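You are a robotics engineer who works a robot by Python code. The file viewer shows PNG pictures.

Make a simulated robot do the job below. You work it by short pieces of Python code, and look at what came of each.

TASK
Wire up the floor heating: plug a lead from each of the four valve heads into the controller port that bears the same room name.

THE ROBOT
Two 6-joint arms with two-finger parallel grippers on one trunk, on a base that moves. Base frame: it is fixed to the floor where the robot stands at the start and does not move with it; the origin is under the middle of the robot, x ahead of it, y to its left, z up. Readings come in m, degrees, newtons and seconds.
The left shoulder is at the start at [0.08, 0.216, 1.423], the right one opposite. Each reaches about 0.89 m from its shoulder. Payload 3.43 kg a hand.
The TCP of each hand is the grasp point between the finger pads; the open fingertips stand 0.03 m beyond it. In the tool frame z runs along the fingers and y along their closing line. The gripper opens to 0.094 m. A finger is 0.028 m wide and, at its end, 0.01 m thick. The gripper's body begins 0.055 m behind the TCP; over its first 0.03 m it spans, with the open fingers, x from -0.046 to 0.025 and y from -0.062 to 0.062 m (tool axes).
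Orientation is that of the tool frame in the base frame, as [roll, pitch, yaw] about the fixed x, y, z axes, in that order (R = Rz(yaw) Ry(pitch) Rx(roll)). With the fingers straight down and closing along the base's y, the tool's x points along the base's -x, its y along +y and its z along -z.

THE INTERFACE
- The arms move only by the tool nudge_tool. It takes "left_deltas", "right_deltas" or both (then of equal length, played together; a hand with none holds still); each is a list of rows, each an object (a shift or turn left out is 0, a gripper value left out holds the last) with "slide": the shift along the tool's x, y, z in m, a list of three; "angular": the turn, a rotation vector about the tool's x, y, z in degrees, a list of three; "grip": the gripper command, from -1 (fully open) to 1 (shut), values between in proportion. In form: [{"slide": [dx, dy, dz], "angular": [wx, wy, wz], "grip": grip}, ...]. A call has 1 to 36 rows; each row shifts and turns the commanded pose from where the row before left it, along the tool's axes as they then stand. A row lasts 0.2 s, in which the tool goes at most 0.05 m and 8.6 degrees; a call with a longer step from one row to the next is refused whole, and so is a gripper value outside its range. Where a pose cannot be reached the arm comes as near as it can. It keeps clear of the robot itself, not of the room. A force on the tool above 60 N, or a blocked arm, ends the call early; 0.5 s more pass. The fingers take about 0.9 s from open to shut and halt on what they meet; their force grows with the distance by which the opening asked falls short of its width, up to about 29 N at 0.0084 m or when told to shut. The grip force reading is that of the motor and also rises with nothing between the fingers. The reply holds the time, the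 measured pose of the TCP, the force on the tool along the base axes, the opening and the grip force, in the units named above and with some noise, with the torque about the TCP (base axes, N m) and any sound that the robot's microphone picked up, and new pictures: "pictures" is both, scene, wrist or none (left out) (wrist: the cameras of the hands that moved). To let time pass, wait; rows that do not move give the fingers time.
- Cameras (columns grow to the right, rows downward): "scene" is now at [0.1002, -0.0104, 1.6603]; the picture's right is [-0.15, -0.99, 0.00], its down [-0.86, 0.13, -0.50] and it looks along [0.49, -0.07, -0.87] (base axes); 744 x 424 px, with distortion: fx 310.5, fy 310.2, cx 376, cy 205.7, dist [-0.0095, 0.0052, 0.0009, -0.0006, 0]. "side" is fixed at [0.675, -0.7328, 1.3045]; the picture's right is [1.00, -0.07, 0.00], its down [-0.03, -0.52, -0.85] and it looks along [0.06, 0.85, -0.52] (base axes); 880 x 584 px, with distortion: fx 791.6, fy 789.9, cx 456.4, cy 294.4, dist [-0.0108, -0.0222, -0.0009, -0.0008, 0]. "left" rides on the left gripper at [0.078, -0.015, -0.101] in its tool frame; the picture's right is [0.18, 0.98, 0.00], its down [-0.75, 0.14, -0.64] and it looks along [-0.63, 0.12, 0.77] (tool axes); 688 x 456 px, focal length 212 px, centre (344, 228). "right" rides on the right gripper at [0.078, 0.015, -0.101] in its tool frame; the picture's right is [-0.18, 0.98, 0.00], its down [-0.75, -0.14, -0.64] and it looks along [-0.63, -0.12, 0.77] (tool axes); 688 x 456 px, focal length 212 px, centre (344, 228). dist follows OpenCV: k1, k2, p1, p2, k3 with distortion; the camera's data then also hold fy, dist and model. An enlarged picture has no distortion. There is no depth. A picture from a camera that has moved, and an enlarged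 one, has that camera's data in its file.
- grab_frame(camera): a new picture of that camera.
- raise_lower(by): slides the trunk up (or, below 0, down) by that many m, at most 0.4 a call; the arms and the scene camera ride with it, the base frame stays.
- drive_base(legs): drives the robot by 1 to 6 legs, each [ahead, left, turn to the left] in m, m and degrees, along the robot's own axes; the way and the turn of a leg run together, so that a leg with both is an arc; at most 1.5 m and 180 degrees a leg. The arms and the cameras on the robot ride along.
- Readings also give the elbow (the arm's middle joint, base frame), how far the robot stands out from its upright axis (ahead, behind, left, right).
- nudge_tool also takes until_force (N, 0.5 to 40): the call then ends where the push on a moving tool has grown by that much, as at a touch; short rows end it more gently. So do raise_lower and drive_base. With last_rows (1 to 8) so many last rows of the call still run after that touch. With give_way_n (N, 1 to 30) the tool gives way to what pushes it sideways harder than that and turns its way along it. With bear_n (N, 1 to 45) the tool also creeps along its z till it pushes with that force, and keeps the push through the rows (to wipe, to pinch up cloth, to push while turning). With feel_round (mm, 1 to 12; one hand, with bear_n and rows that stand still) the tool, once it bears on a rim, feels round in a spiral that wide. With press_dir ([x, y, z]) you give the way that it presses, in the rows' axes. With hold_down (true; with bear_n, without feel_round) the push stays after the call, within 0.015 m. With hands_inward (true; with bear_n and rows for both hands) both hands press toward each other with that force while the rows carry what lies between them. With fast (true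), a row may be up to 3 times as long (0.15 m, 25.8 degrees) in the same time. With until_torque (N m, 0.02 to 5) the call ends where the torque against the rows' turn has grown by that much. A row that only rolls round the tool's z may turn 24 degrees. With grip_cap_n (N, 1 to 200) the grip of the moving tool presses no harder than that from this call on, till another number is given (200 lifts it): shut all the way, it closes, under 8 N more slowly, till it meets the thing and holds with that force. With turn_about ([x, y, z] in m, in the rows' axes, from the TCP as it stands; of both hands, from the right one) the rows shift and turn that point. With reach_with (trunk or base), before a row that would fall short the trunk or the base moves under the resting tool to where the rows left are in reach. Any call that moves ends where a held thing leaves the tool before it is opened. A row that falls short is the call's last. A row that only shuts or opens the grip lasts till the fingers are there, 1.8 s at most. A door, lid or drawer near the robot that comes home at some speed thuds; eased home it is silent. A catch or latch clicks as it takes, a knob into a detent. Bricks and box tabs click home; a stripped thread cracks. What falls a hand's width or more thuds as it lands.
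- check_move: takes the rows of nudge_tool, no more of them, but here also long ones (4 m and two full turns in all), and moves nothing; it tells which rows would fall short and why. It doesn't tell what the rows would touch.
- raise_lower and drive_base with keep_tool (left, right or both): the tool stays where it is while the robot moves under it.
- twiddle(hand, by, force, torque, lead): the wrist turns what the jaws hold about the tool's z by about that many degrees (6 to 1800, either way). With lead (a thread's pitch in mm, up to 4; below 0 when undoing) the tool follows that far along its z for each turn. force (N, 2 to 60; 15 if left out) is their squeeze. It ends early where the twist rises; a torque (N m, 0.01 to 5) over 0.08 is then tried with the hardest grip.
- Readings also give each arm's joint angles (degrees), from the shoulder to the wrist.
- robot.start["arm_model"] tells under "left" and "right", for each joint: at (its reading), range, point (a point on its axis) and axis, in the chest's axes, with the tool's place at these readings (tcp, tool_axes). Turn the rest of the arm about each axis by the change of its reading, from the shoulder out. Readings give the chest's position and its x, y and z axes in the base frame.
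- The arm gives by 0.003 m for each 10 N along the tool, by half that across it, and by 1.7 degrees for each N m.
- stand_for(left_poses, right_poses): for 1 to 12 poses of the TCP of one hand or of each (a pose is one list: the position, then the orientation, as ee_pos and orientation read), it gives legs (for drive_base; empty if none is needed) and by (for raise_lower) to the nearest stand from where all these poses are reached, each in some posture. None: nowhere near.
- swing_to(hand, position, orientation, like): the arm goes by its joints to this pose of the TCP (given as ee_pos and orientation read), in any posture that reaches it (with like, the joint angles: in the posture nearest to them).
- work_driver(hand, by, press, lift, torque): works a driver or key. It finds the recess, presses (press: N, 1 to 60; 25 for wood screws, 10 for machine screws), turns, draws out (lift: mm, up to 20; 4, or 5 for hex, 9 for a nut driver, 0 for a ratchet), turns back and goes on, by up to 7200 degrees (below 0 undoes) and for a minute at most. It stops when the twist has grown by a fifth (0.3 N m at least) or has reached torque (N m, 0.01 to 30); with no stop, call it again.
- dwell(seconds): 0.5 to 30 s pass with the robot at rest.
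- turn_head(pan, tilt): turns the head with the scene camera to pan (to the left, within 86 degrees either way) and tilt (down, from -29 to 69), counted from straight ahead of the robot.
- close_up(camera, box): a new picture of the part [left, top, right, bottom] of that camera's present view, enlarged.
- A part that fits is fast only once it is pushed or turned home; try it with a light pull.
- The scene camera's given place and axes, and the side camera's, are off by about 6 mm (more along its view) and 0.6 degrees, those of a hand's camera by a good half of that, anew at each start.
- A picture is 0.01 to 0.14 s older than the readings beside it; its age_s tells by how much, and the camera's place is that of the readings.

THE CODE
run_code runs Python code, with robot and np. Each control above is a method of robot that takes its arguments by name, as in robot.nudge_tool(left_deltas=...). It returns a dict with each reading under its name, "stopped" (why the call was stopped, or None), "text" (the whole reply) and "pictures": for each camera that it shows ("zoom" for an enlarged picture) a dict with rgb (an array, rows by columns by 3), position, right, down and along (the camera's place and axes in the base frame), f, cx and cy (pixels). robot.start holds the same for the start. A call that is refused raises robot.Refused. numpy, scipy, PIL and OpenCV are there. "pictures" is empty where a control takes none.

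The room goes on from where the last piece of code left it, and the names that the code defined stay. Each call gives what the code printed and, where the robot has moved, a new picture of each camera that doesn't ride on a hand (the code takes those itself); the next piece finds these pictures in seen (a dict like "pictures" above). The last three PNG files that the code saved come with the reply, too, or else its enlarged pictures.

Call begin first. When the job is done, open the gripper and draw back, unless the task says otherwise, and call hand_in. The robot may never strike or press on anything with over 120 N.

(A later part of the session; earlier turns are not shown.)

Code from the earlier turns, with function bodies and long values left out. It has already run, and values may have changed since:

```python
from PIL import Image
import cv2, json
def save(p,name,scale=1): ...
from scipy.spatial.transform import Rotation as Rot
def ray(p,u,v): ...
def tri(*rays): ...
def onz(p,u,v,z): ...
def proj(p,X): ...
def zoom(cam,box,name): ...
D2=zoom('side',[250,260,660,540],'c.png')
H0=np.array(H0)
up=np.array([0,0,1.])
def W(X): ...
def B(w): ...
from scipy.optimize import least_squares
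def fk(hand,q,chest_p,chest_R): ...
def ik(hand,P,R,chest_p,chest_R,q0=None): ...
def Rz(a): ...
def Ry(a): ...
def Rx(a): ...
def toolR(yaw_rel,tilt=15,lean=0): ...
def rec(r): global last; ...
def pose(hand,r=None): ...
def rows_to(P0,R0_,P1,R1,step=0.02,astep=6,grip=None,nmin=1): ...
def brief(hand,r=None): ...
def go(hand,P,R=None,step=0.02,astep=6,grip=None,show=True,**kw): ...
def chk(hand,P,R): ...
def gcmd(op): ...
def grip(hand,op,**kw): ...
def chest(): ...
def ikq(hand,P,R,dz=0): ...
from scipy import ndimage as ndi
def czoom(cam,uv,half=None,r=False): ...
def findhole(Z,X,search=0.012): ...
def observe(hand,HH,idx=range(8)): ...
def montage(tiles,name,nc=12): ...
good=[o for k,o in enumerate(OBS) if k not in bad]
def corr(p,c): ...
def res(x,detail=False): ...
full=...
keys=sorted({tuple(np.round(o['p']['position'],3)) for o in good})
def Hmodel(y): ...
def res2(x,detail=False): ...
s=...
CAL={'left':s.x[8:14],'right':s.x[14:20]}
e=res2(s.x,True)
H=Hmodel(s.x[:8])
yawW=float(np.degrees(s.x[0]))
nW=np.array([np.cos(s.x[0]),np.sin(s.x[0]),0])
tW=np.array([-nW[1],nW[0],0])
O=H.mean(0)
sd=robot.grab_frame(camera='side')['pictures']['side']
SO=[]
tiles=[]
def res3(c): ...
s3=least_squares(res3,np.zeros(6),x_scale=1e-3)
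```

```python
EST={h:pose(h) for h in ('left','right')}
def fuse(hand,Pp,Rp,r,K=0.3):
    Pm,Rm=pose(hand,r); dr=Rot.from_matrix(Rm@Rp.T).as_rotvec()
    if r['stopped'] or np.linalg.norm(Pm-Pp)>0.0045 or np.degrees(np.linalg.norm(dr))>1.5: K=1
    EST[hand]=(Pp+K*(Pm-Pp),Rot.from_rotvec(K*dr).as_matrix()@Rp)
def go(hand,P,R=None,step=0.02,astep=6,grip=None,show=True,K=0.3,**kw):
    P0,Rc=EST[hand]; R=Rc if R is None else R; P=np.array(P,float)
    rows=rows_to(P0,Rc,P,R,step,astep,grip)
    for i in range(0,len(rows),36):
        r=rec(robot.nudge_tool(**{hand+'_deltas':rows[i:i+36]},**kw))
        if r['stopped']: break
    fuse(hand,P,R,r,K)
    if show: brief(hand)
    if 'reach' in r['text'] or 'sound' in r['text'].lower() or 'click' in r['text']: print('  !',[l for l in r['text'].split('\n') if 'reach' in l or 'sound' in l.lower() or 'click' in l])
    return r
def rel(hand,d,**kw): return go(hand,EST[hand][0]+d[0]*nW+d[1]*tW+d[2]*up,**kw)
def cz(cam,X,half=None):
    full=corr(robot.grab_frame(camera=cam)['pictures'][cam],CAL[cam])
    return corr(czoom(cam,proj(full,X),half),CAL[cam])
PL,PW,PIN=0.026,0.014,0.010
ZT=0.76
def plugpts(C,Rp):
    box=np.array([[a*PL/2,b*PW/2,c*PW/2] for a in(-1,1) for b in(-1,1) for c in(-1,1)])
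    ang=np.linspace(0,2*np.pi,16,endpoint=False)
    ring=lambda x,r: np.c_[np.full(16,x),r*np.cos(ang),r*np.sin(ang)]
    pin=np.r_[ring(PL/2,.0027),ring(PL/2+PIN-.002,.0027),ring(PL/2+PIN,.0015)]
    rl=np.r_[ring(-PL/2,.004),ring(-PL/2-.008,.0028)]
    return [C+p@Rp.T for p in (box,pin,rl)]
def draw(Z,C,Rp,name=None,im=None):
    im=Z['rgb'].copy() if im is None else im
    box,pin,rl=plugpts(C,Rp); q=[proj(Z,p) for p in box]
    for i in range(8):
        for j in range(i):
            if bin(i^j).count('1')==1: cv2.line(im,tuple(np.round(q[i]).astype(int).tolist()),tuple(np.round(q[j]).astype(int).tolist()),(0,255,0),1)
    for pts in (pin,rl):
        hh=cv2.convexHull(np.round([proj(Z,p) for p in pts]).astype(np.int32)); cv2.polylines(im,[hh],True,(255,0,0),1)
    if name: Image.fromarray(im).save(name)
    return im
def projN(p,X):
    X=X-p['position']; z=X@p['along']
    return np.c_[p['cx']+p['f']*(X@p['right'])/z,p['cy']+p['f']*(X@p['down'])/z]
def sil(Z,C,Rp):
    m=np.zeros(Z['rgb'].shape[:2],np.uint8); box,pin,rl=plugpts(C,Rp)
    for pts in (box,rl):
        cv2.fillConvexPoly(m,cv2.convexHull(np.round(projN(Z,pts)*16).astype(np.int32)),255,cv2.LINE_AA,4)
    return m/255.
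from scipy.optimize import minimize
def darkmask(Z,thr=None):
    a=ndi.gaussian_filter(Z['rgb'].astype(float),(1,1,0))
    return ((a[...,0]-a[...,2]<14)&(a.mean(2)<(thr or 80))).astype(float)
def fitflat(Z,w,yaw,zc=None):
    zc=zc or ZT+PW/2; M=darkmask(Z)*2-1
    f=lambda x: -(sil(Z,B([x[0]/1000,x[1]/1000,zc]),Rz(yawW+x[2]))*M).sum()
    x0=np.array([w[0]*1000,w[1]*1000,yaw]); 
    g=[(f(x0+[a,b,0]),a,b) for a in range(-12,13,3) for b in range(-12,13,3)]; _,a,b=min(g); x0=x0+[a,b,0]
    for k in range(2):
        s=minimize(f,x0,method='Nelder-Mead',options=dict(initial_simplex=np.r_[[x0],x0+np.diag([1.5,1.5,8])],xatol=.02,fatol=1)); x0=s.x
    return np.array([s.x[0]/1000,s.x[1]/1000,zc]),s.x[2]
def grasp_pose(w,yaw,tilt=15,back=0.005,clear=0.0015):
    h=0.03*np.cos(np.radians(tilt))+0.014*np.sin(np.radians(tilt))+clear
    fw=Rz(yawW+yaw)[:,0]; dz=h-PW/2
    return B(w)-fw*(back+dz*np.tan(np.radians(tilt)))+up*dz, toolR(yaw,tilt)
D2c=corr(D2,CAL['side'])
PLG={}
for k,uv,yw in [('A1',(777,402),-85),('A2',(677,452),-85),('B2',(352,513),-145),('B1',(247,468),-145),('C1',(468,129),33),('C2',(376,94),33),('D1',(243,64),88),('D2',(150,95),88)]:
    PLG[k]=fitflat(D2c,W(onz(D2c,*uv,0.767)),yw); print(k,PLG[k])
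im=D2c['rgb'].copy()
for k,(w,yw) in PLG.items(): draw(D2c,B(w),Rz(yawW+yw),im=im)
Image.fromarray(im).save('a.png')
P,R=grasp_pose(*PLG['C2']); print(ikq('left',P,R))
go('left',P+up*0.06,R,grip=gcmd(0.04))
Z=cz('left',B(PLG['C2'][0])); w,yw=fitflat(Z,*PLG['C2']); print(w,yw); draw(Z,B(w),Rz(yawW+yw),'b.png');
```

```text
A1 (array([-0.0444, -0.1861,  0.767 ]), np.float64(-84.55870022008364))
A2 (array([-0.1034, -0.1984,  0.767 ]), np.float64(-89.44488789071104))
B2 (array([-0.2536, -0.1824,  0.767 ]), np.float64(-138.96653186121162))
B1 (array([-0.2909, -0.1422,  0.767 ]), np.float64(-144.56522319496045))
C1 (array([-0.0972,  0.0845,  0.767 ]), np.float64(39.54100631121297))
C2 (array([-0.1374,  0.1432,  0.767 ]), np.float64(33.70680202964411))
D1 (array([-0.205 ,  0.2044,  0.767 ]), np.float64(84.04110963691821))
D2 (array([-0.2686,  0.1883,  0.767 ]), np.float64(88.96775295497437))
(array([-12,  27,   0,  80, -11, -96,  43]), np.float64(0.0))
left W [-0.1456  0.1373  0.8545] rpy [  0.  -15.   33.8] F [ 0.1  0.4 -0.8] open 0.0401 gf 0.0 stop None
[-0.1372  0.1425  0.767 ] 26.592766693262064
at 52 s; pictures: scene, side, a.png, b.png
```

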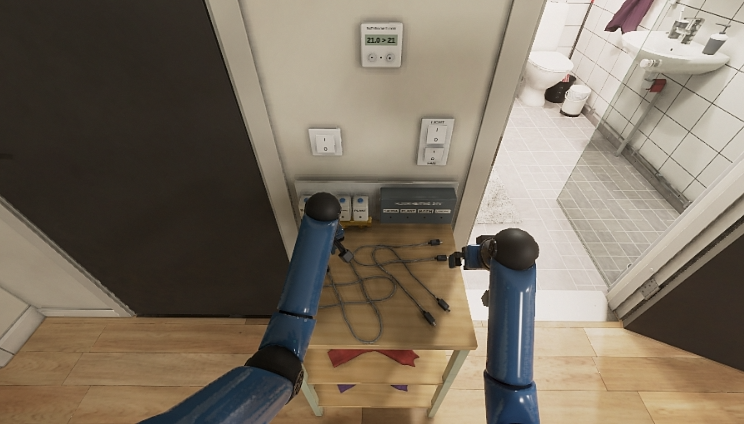

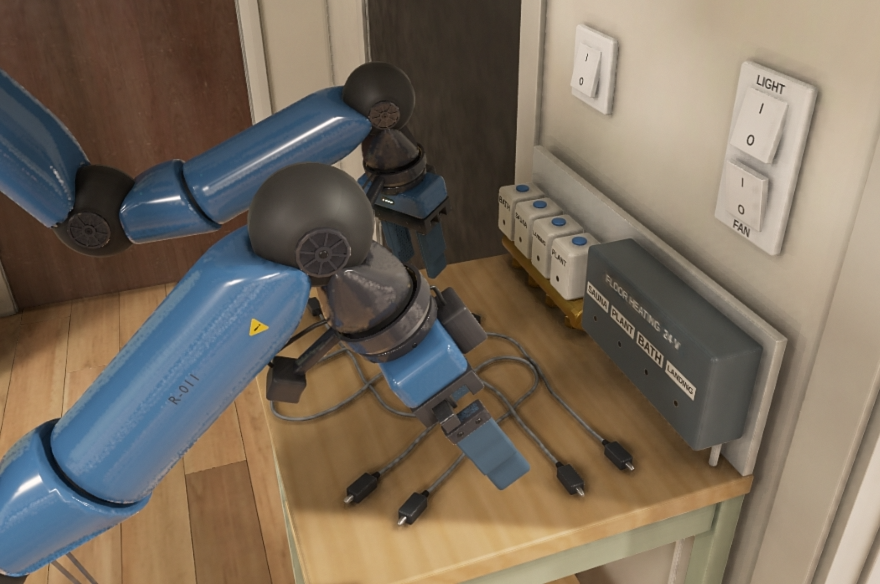

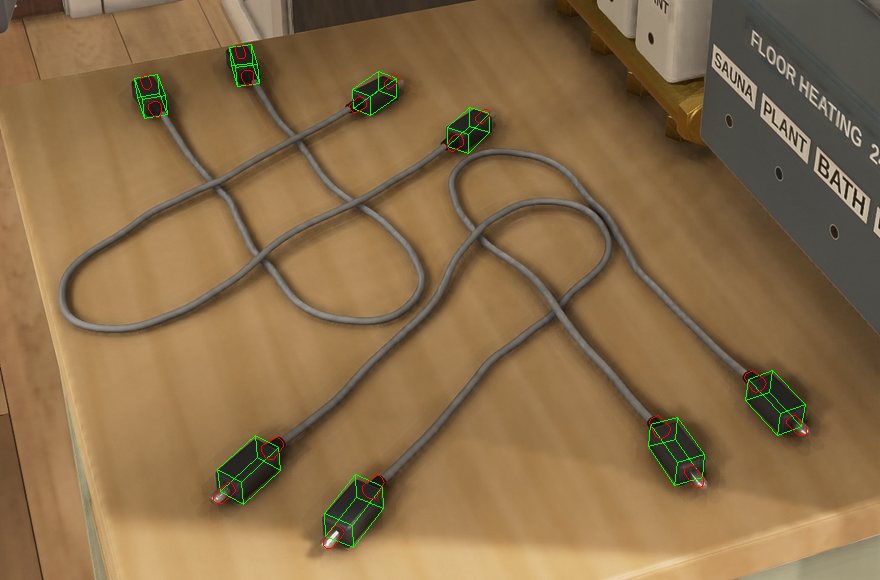

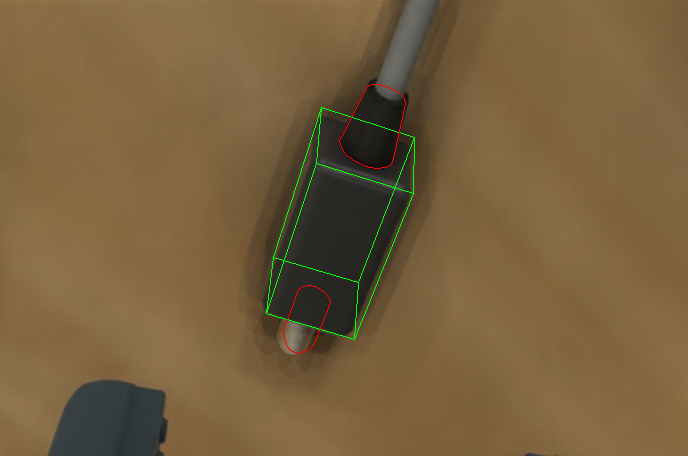

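```python
PARK={'right':(B([-0.37,-0.36,0.88]),toolR(-10,35)),'left':(B([-0.30,0.36,0.90]),toolR(10,35))}
print(ikq('right',*PARK['right']),ikq('left',*PARK['left']))
go('right',*PARK['right'])
PH=0.013; RLL=0.008
def plugpts(C,Rp):
    box=np.array([[a*PL/2,b*PW/2,c*PH/2] for a in(-1,1) for b in(-1,1) for c in(-1,1)])
    ang=np.linspace(0,2*np.pi,16,endpoint=False)
    ring=lambda x,r: np.c_[np.full(16,x),r*np.cos(ang),r*np.sin(ang)]
    pin=np.r_[ring(PL/2,.0027),ring(PL/2+PIN-.002,.0027),ring(PL/2+PIN,.0015)]
    rl=np.r_[ring(-PL/2,.004),ring(-PL/2-RLL,.0028)]
    return [C+p@Rp.T for p in (box,pin,rl)]
def rbox(C,Rp,r=0.0014):
    d=np.array([[1,0,0],[0,1,0],[0,0,1],[.707,.707,0],[.707,0,.707],[0,.707,.707],[.577,.577,.577]])*r
    c=np.array([PL/2-r,PW/2-r,PH/2-r])+d
    return C+np.concatenate([c*[a,b,e] for a in(-1,1) for b in(-1,1) for e in(-1,1)])@Rp.T
def sil(Z,C,Rp):
    m=np.zeros(Z['rgb'].shape[:2],np.uint8); box,pin,rl=plugpts(C,Rp)
    for pts in (rbox(C,Rp),rl):
        cv2.fillConvexPoly(m,cv2.convexHull(np.round(projN(Z,pts)*16).astype(np.int32)),255,cv2.LINE_8,4)
    return m/255.
Zl=cz('left',B(PLG['C2'][0])); Zs=cz('side',B(PLG['C2'][0]))
Ms=[darkmask(Z)*2-1 for Z in (Zl,Zs)]
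def f(x):
    global PL,PW,PH,RLL
    PL,PW,PH,RLL=x[4:8]/1000
    C=B(x[:3]/1000); Rp=Rz(yawW+x[3])
    return -sum((sil(Z,C,Rp)*M).sum()*((C-Z['position'])@Z['along']/Z['f']*1000)**2 for Z,M in zip((Zl,Zs),Ms))
x0=np.array([-137.2,142.5,767,28,26,14,12.5,8])
for k in range(3):
    s=minimize(f,x0,method='Nelder-Mead',options=dict(initial_simplex=np.r_[[x0],x0+np.diag([1,1,1,3,1,1,1,1])],xatol=.02,fatol=.05,maxfev=1200)); x0=s.x; print(x0,s.fun)
f(x0)
draw(Zl,B(x0[:3]/1000),Rz(yawW+x0[3]),'a.png');draw(Zs,B(x0[:3]/1000),Rz(yawW+x0[3]),'b.png');
```

```text
(array([ 31, -13,   0, 140,  11, -94, -16]), np.float64(0.0)) (array([ 25,   1,   0, 130,   9, -98, -12]), np.float64(0.0))
right W [-0.3687 -0.3584  0.8825] rpy [  0.1 -35.   -9.7] F [ 0.6 -0.2  0.1] open 0.094 gf 0.1 stop None
[-136.3422  143.3366  765.1926   25.437    27.2591   12.8437   12.9725
    8.9867] -924.330144797069
[-136.2517  143.3305  765.3041   25.7082   27.0779   12.7657   13.2226
    8.7079] -925.4072181388464
[-136.2088  143.3353  765.2696   25.8733   27.1      12.7473   13.2959
    8.8695] -925.975840724904
at 54 s; pictures: scene, side, a.png, b.png
```

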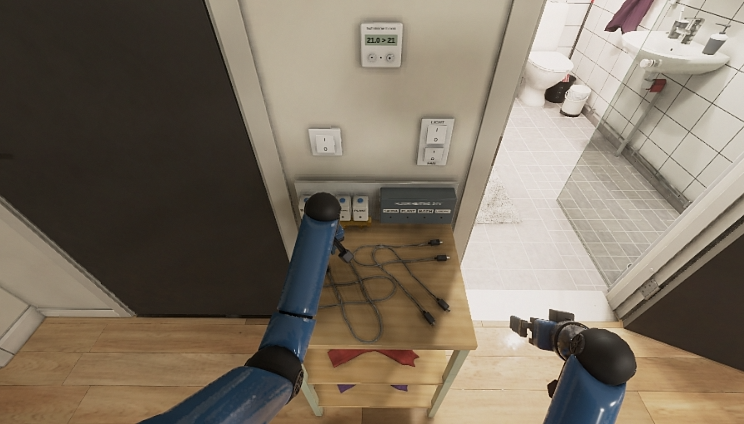

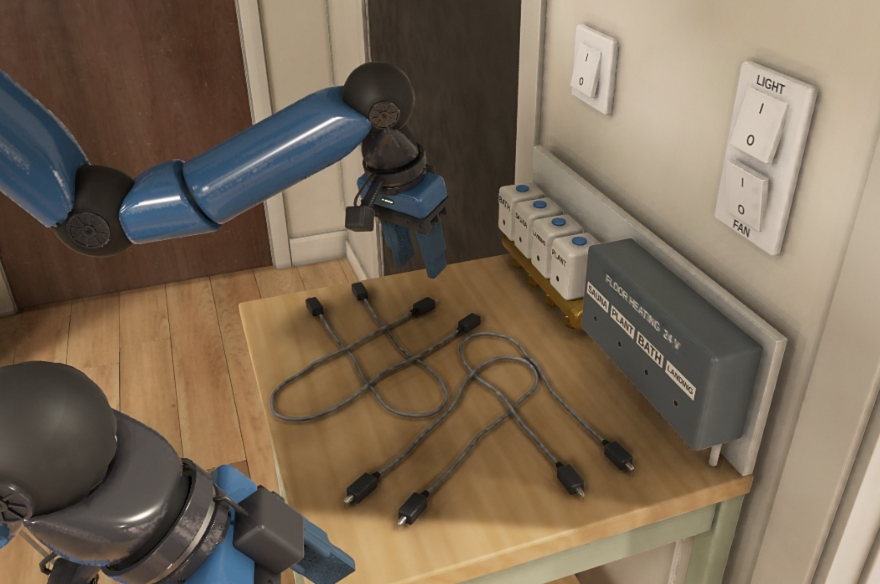

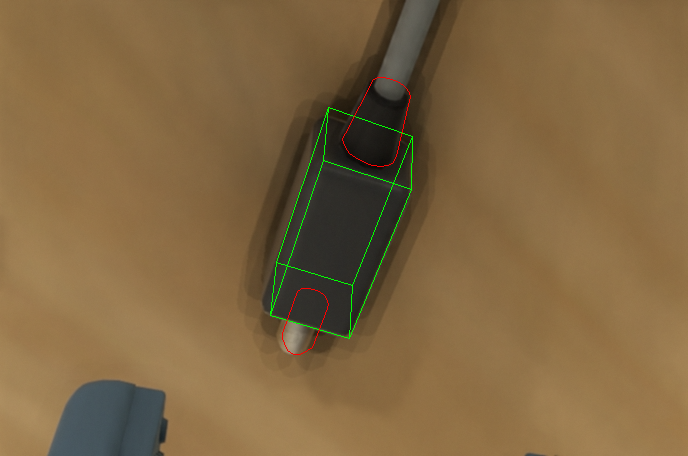

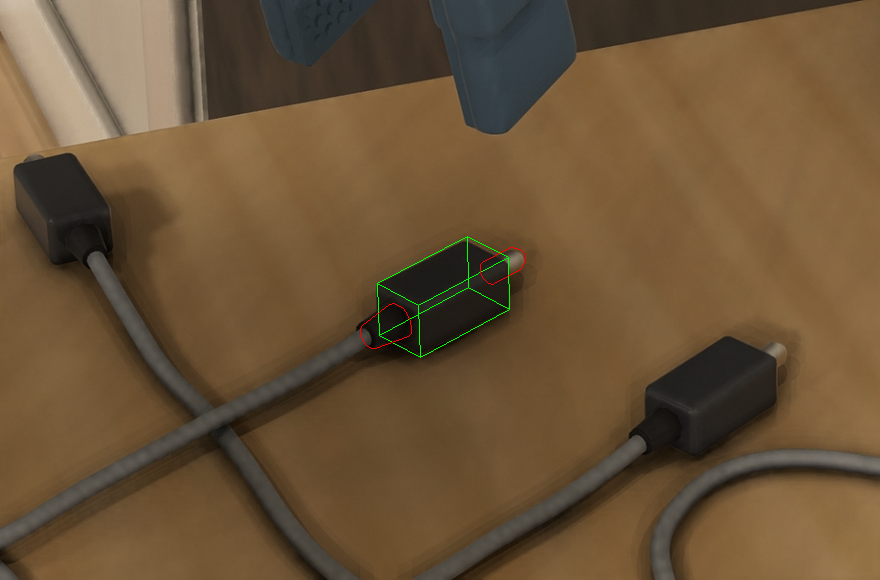

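```python
PL,PW,PH,RLL=0.026,0.0138,0.0138,0.008
w,yw=np.array([-0.1366,0.1430,0.7665]),26.5
P,R=grasp_pose(w,yw)
go('left',P+up*0.03,R,grip=gcmd(0.034))
go('left',P+up*0.007,R,step=0.008)
r=go('left',P-up*0.006,R,step=0.001,until_force=3); print(r['text'])
Z=cz('side',B(w)); save(Z,'a.png'); Z=cz('left',B(w)); save(Z,'b.png')
```

```text
left W [-0.1476  0.1378  0.8226] rpy [ -0.  -14.9  26.6] F [ 0.   0.  -0.2] open 0.0344 gf 0.2 stop None
left W [-0.1471  0.1377  0.801 ] rpy [ -0.  -14.9  26.6] F [ 0.7  0.5 -0.4] open 0.0344 gf 0.0 stop None
left W [-0.1472  0.138   0.7921] rpy [ -0.  -14.9  26.6] F [1.2 0.6 1. ] open 0.0344 gf 0.1 stop stopped in row 12 (left hand): the force on the tool changed by as much as was asked; the commanded pose now lies on the row's line, as far along as the tool got
time_s: 59.4
left_ee_pos: [0.6862, 0.1143, 0.7921]
left_orientation: [-180.0, 14.9, -137.4]
left_ft_force: [1.0, 0.9, 1.0]
left_ft_torque: [0.0, 0.0, 0.02]
left_opening: 0.0344
left_grip_force: 0.1
left_joint angles: [-11.3, 25.7, 0.0, 80.8, -8.9, -94.5, 35.4]
left_elbow: [0.3333, 0.0483, 0.9352]
right_ee_pos: [0.61, -0.424, 0.8824]
right_orientation: [-180.0, 34.9, -173.9]
right_ft_force: [0.0, 0.4, 0.4]
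right_ft_torque: [-0.01, -0.01, 0.02]
right_opening: 0.094
right_grip_force: 0.1
right_joint angles: [30.0, -12.3, 0.0, 140.4, 11.0, -94.7, -15.2]
right_elbow: [0.227, -0.3735, 0.8875]
left joints allow a turn about the tool's z of: [200.0, -130.0]
trunk travel left (down, up): [-0.578, 0.262]
robot x, y, heading: [0.1272, -0.1981, 16.9]
stands out: [0.656, 0.397, 0.337, 0.416]
chest position: [0.1297, -0.1998, 1.2455]
chest axes: [[0.9574, 0.2889, 0.0], [-0.2889, 0.9574, 0.0001], [0.0, -0.0001, 1.0]]
head pan, tilt: [0.1, 44.0]
stopped in row 12 (left hand): the force on the tool changed by as much as was asked; the commanded pose now lies on the row's line, as far along as the tool got
at 59 s; pictures: scene, side, a.png, b.png
```

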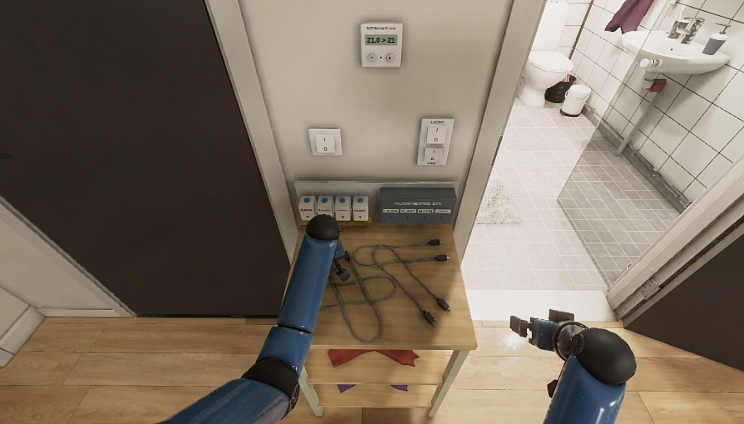

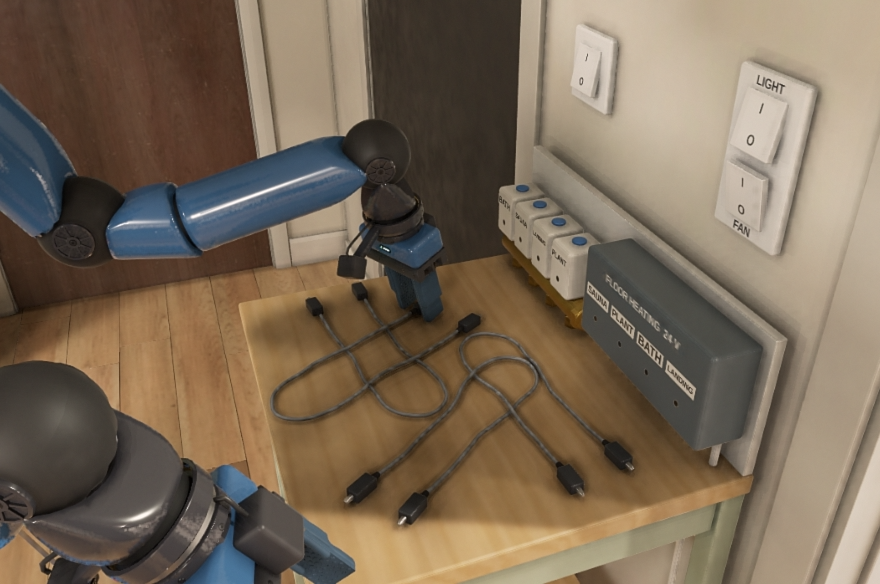

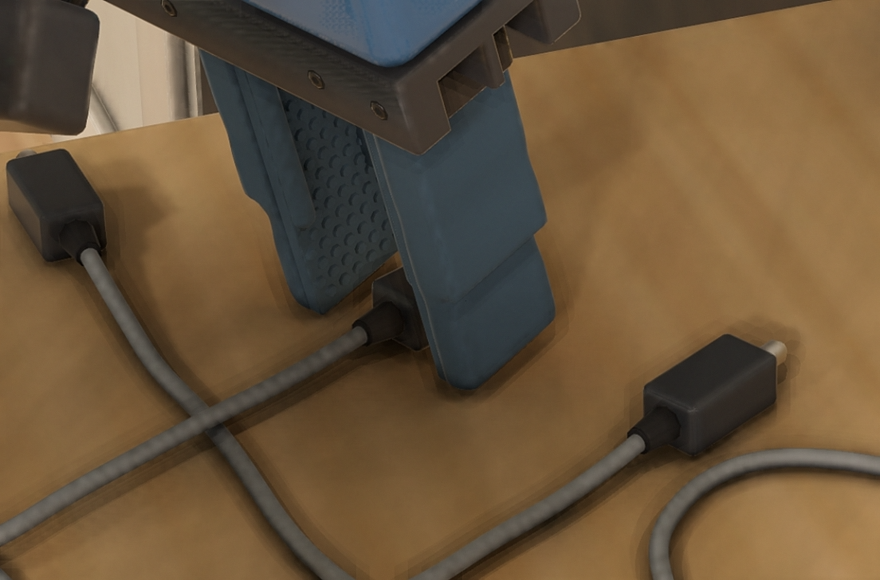

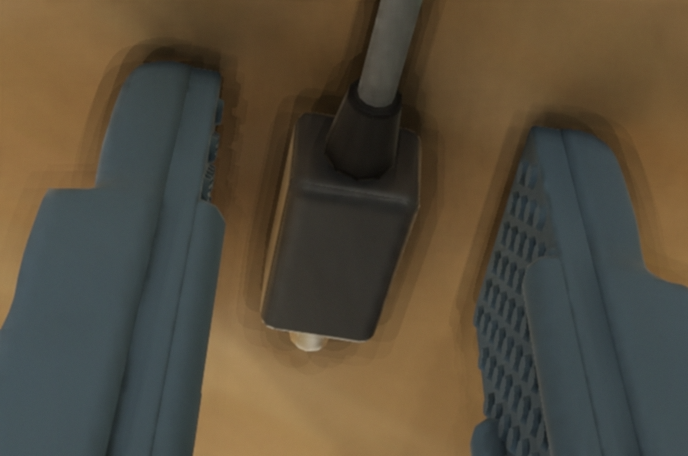

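```python
rel('left',[0,0,0.001])
grip('left',0)
HOLD={}
P,R=EST['left']; HOLD['left']=(R.T@(B(w)-P),R.T@Rz(yawW+yw)); HOLD['left'][0][1]=0; print(HOLD['left'])
def held(hand):
    P,R=EST[hand]; return P+R@HOLD[hand][0],R@HOLD[hand][1]
def place(hand,tip,Rp=None,**kw):
    Rp=Rz(yawW) if Rp is None else Rp
    R=Rp@HOLD[hand][1].T; C=np.array(tip)-Rp[:,0]*(PL/2+PIN)
    return go(hand,C-R@HOLD[hand][0],R,**kw)
rel('left',[0,0,0.05],step=0.01)
place('left',H[1]-nW*0.02,step=0.012,astep=4)
def look(hand,X):
    Zs=cz('side',X); Zh=cz(hand,X); return Zs,Zh
Zs,Zh=look('left',H[1]-nW*0.025)
draw(Zs,*held('left'),'a.png'); draw(Zh,*held('left'),'b.png');
```

```text
left W [-0.1475  0.1373  0.7929] rpy [ -0.  -14.9  26.6] F [ 0.2 -0.3  0.8] open 0.0344 gf 0.1 stop None
left W [-0.1477  0.1384  0.7931] rpy [ -0.3 -15.3  26.7] F [-0.7 -0.1  0. ] open 0.014 gf 29.0 stop None
(array([-0.0047,  0.    ,  0.0287]), array([[-0.9664, -0.0015, -0.2571],
       [-0.0015,  1.    , -0.    ],
       [ 0.2571,  0.0004, -0.9664]]))
left W [-0.1484  0.1376  0.8445] rpy [ -0.2 -15.2  26.6] F [-0.2 -0.1  0. ] open 0.014 gf 29.1 stop None
left W [-0.0561  0.1538  0.8598] rpy [  0.  -15.1  -0.3] F [ 0.7 -0.2 -0.2] open 0.014 gf 29.1 stop None
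at 65 s; pictures: scene, side, a.png, b.png
```

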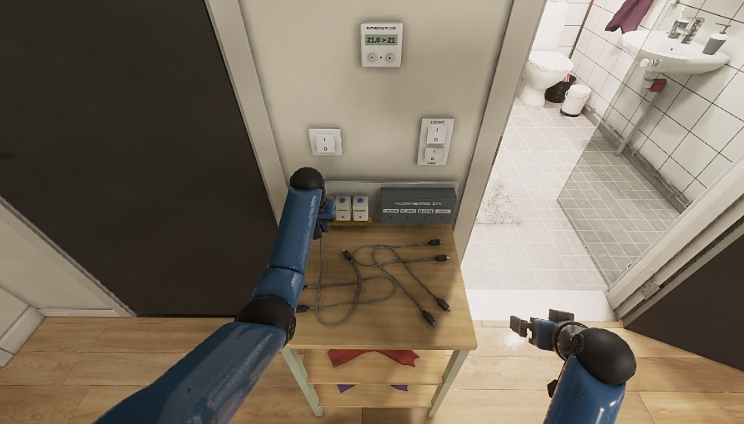

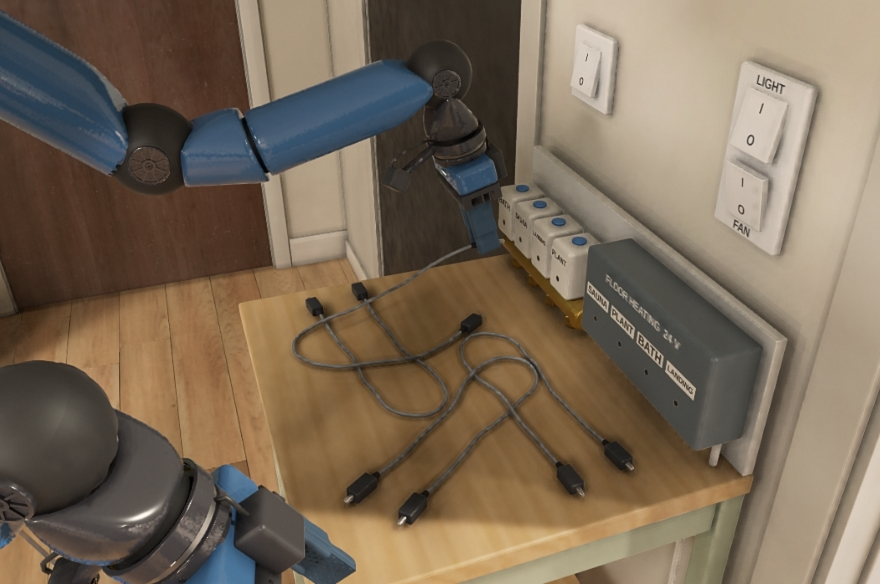

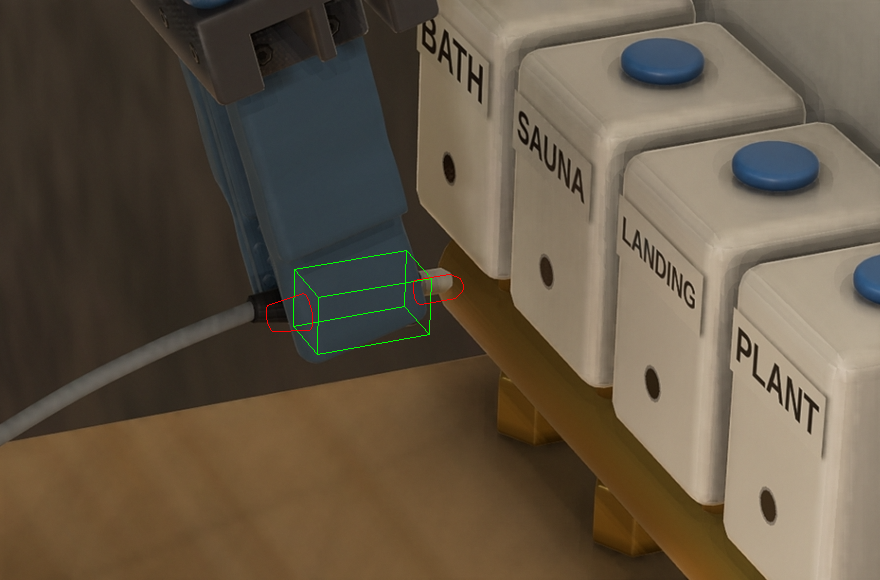

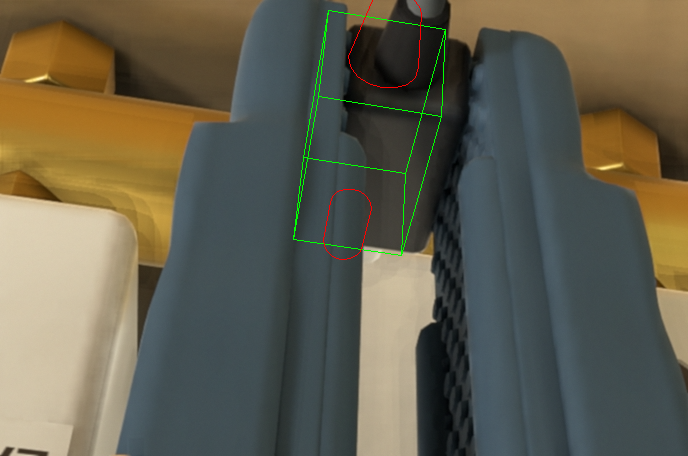

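```python
place('left',H[1]-nW*0.006,step=0.006)
def refine(hand,show=True):
    full=corr(robot.grab_frame(camera=hand)['pictures'][hand],CAL[hand]); ob=[]
    for i in range(8):
        if i in FILLED: continue
        uv=proj(full,H[i])
        if not(15<uv[0]<673 and 20<uv[1]<262): continue
        if abs(W(H[i])[1]-W(EST[hand][0])[1])<0.03: continue
        Z=corr(czoom(hand,uv),CAL[hand]); f=findhole(Z,H[i],0.005)
        if f is None or not(0.0026<f[1]<0.0039) or f[2]>0.65: continue
        ob.append((Z,f[0],i))
    def rs(c):
        out=[]
        for Z,uv,i in ob:
            q=corr(Z,c); out.append((proj(q,H[i])-uv)/q['f']*((H[i]-q['position'])@q['along'])*1000/0.12)
        return np.r_[np.ravel(out),c[:3]/.0012,c[3:]/np.radians(.2)]
    s=least_squares(rs,np.zeros(6),x_scale=1e-3,loss='soft_l1')
    if show: print('holes',[o[2] for o in ob],'corr',s.x[:3]*1000,np.degrees(s.x[3:]),'res',np.round(s.fun[:-6]*.12,2))
    return s.x,full
FILLED=set()
c,full=refine('left'); save(full,'c.png',1.5)
C,Rp=held('left')
Zh=corr(cz('left',C),c); Zs=cz('side',C+Rp[:,0]*0.015)
save(Zh,'b.png',1.5); save(Zs,'a.png',1.5)
```

```text
left W [-0.0398  0.153   0.8596] rpy [  0.1 -15.1  -0.2] F [-0.2 -0.   0.7] open 0.014 gf 28.8 stop None
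holes [0, 2, 3, 4] corr [-0.3257  0.3356  0.3691] [-0.0434  0.0601  0.0164] res [ 0.01 -0.01 -0.02 -0.    0.    0.03  0.01 -0.02]
at 66 s; pictures: scene, side, c.png, b.png, a.png
```

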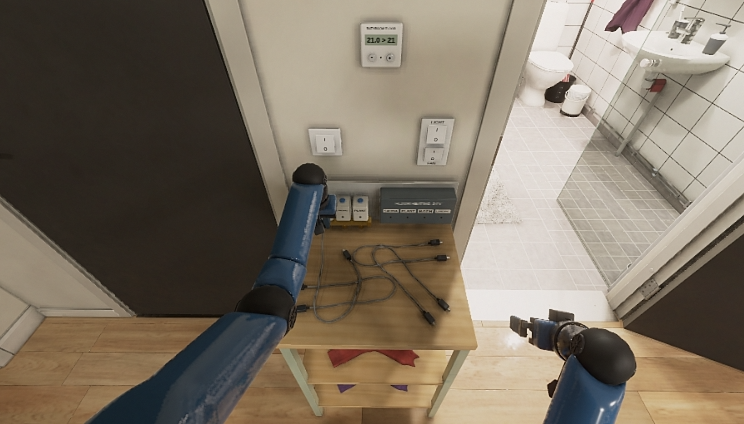

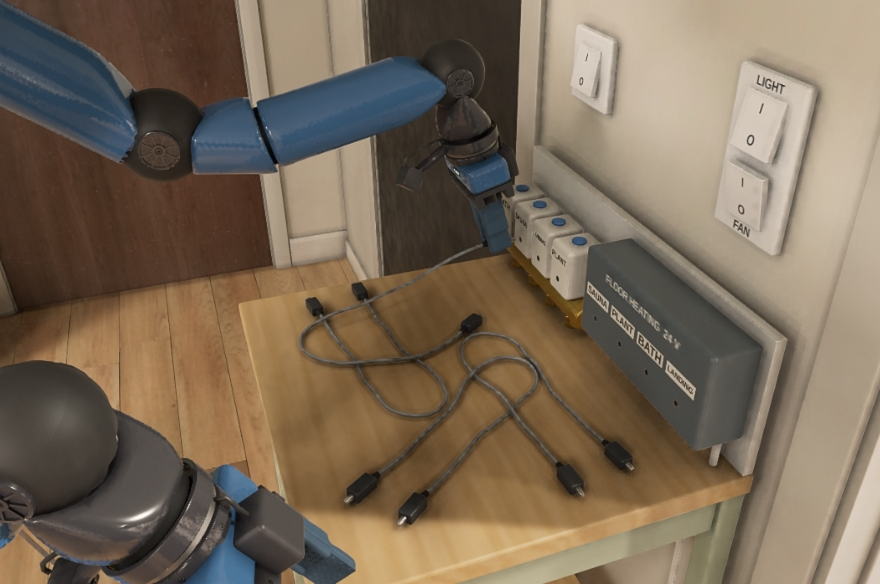

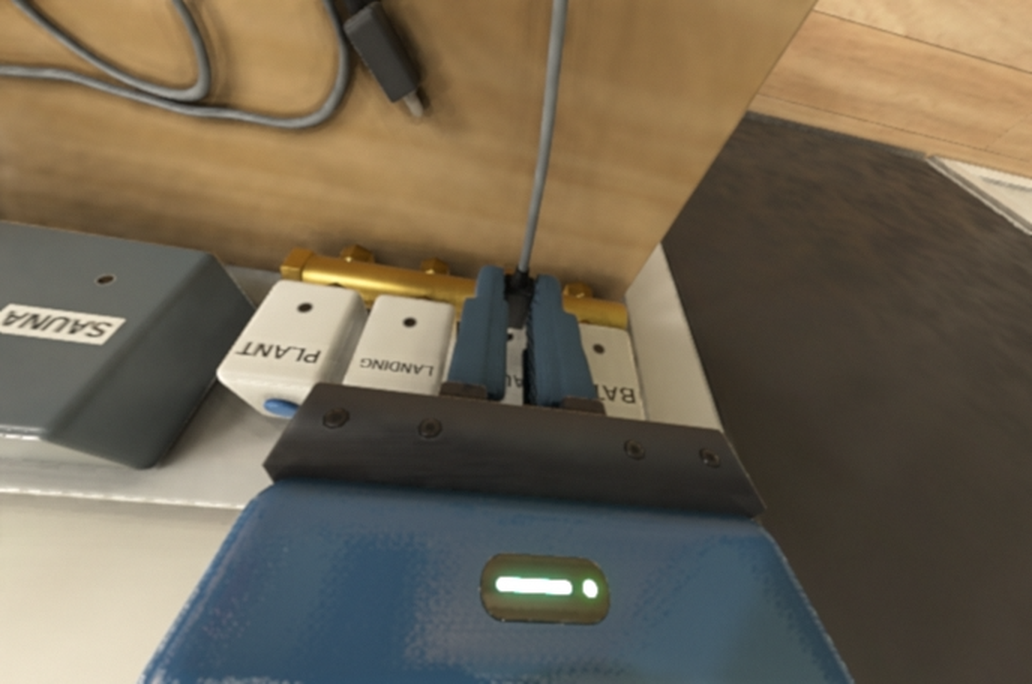

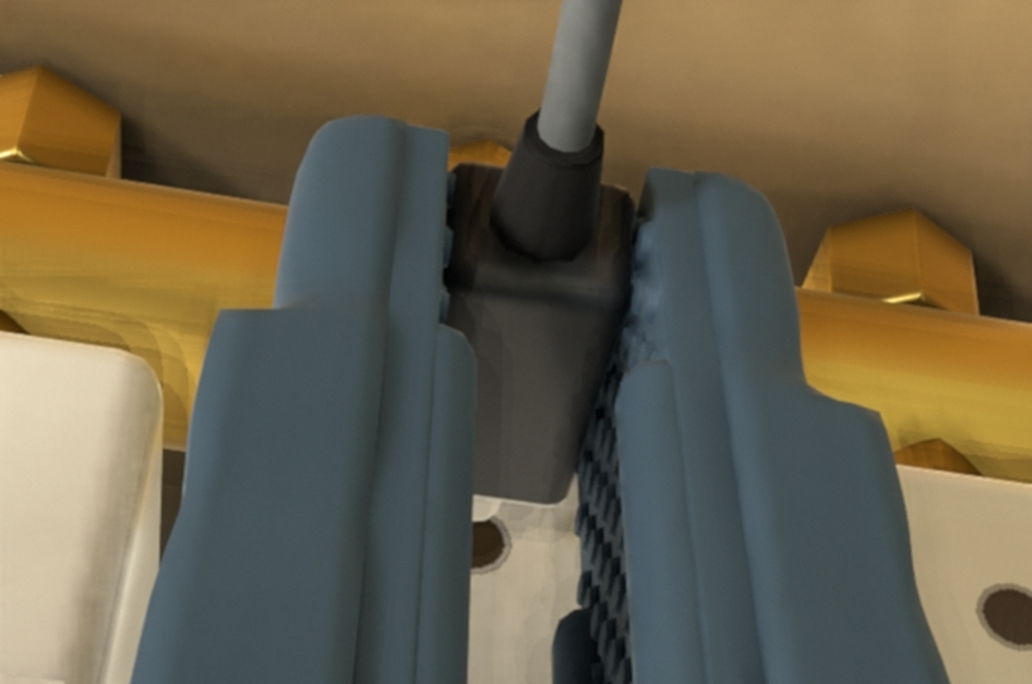

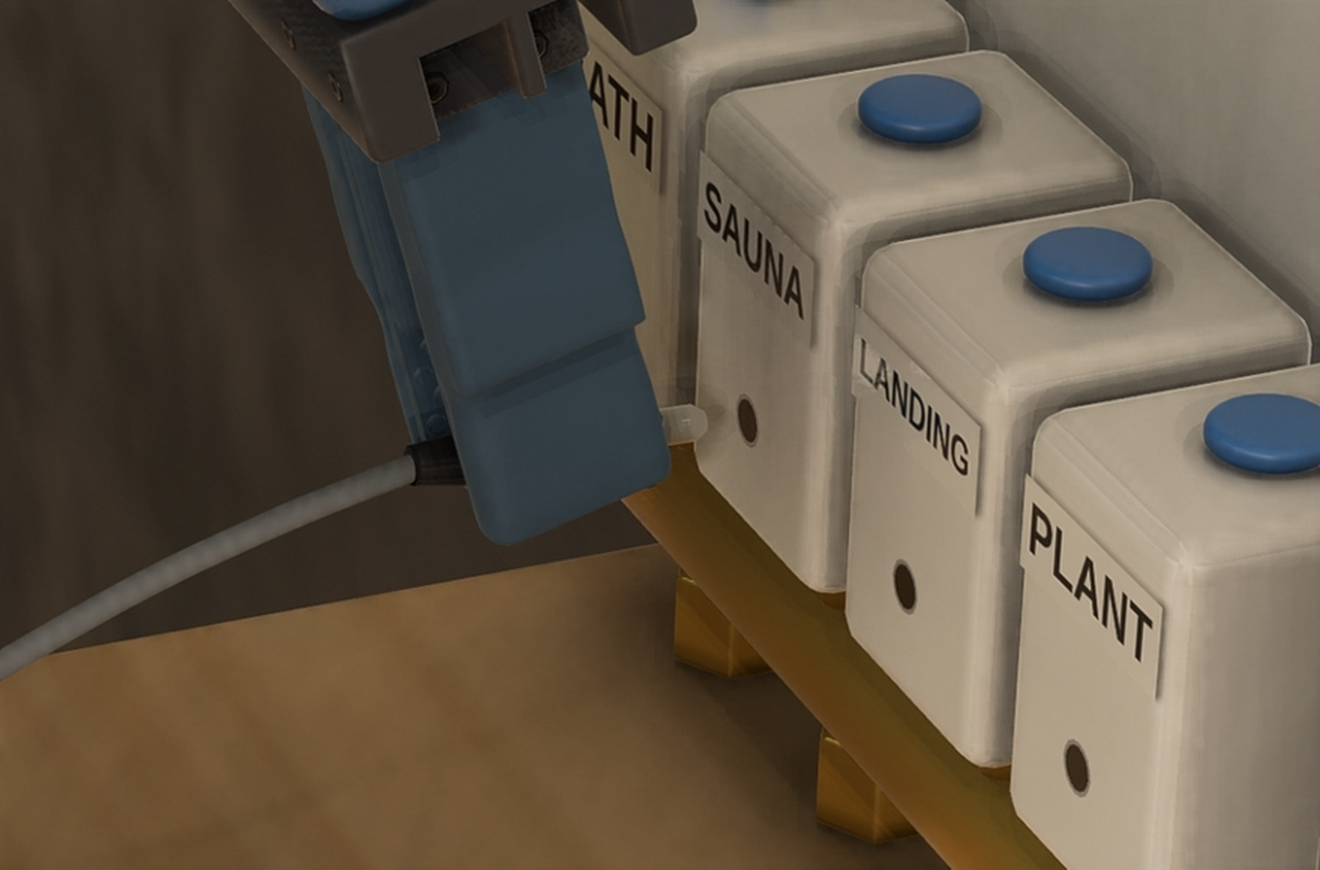

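```python
def px(u,v,s=1.5): return ((u+.5)/s-.5,(v+.5)/s-.5)
Xr,e=tri(ray(Zh,*px(566,136)),ray(Zs,*px(412,465))); print(W(Xr),e)
Xt,e=tri(ray(Zh,*px(479,500)),ray(Zs,*px(704,421))); print(W(Xt),e); print(np.linalg.norm(Xt-Xr), W(H[1]))
print(W(C+Rp[:,0]*0.023))
def fitplug(Zh,Zs,feats,C0,Rp0):
    def rs(x):
        C=C0+x[:3]; Rp=Rp0@Rot.from_rotvec([0,x[3],x[4]]).as_matrix(); out=[]
        for Z,pt,uv in feats:
            X=C+Rp@np.array(pt); out.append((proj(Z,X)-uv)/Z['f']*((X-Z['position'])@Z['along'])/0.0003)
        return np.r_[np.ravel(out),x[:3]/0.004,x[3]/np.radians(3),x[4]/np.radians(.7)]
    s=least_squares(rs,np.zeros(5),x_scale=1e-3); x=s.x
    return C0+x[:3],Rp0@Rot.from_rotvec([0,x[3],x[4]]).as_matrix(),np.round(s.fun[:-5]*.3,2),x
REL=(-0.021,0,0);TIP=(0.023,0,0)
C1_,Rp1,rr,x=fitplug(Zh,Zs,[(Zh,REL,px(566,136)),(Zh,(-.013,0,0),px(545,222)),(Zh,TIP,px(479,500)),(Zs,REL,px(412,465)),(Zs,TIP,px(704,421))],C,Rp)
print(rr,x[:3]*1000,np.degrees(x[3:]),W(C1_+Rp1[:,0]*.023))
draw(Zh,C1_,Rp1,'b.png');draw(Zs,C1_,Rp1,'a.png');
```

```text
[-0.0532  0.152   0.8353] [4.363548637265419e-05, 4.363548637261938e-05]
[-0.007   0.1528  0.8335] [0.00028864405712200245, 0.0002886440571221585]
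0.04623716083891009 [0.     0.1529 0.8325]
[-0.0056  0.1529  0.8327]
[ 0.17  0.35  0.21 -0.16 -0.42  0.09  0.82  0.19 -0.98  0.02] [-2.3391 -1.2922  1.7812] [ 0.7358 -0.0759] [-0.0082  0.1523  0.8342]
at 66 s; pictures: b.png, a.png
```

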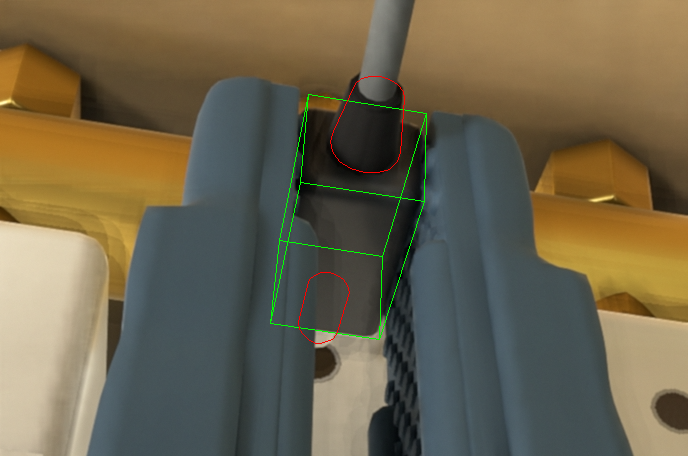

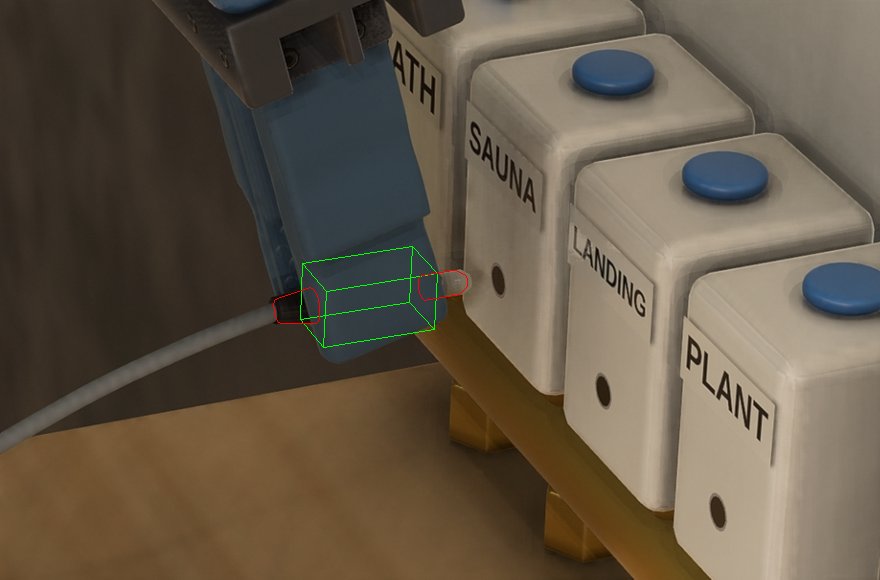

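```python
def ont(p,u,v,t):
    o,d=ray(p,u,v); wo=W(o); wd=np.array([d@nW,d@tW,d[2]]); return wo+wd*(t-wo[1])/wd[1]
print('finger front',ont(Zs,*px(669,465),0.1525-0.015),'rear',ont(Zs,*px(480,525),0.1525-0.015))
rel('left',[0.003,0.0002,-0.0011],K=0)
def push(hand,d,force=6,step=0.0008):
    r=rel(hand,[d,0,0],step=step,until_force=force,K=0); 
    print([l for l in r['text'].split('\n') if not any(l.startswith(k) for k in ('left_','right_','time','trunk','robot x','stands','chest','head pan','left joints','right joints'))]); return r
r=push('left',0.018,6)
Zs=cz('side',H[1]-nW*0.01); save(Zs,'a.png',1.5); Zh=cz('left',H[1]-nW*0.012); save(Zh,'b.png',1.5)
```

```text
finger front [-0.0193  0.1375  0.8363] rear [-0.0486  0.1375  0.832 ]
left W [-0.0378  0.1538  0.8578] rpy [  0.1 -15.   -0.2] F [ 0.2 -0.1 -0.3] open 0.014 gf 29.2 stop None
left W [-0.0318  0.1531  0.8586] rpy [  0.1 -14.9  -0.2] F [-1.3  0.7  0.4] open 0.014 gf 29.2 stop stopped in row 15 (left hand): the force on the tool changed by as much as was asked; the commanded pose now lies on the row's line, as far along as the tool got
["stopped in row 15 (left hand): the force on the tool changed by as much as was asked; the commanded pose now lies on the row's line, as far along as the tool got"]
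at 70 s; pictures: scene, side, a.png, b.png
```

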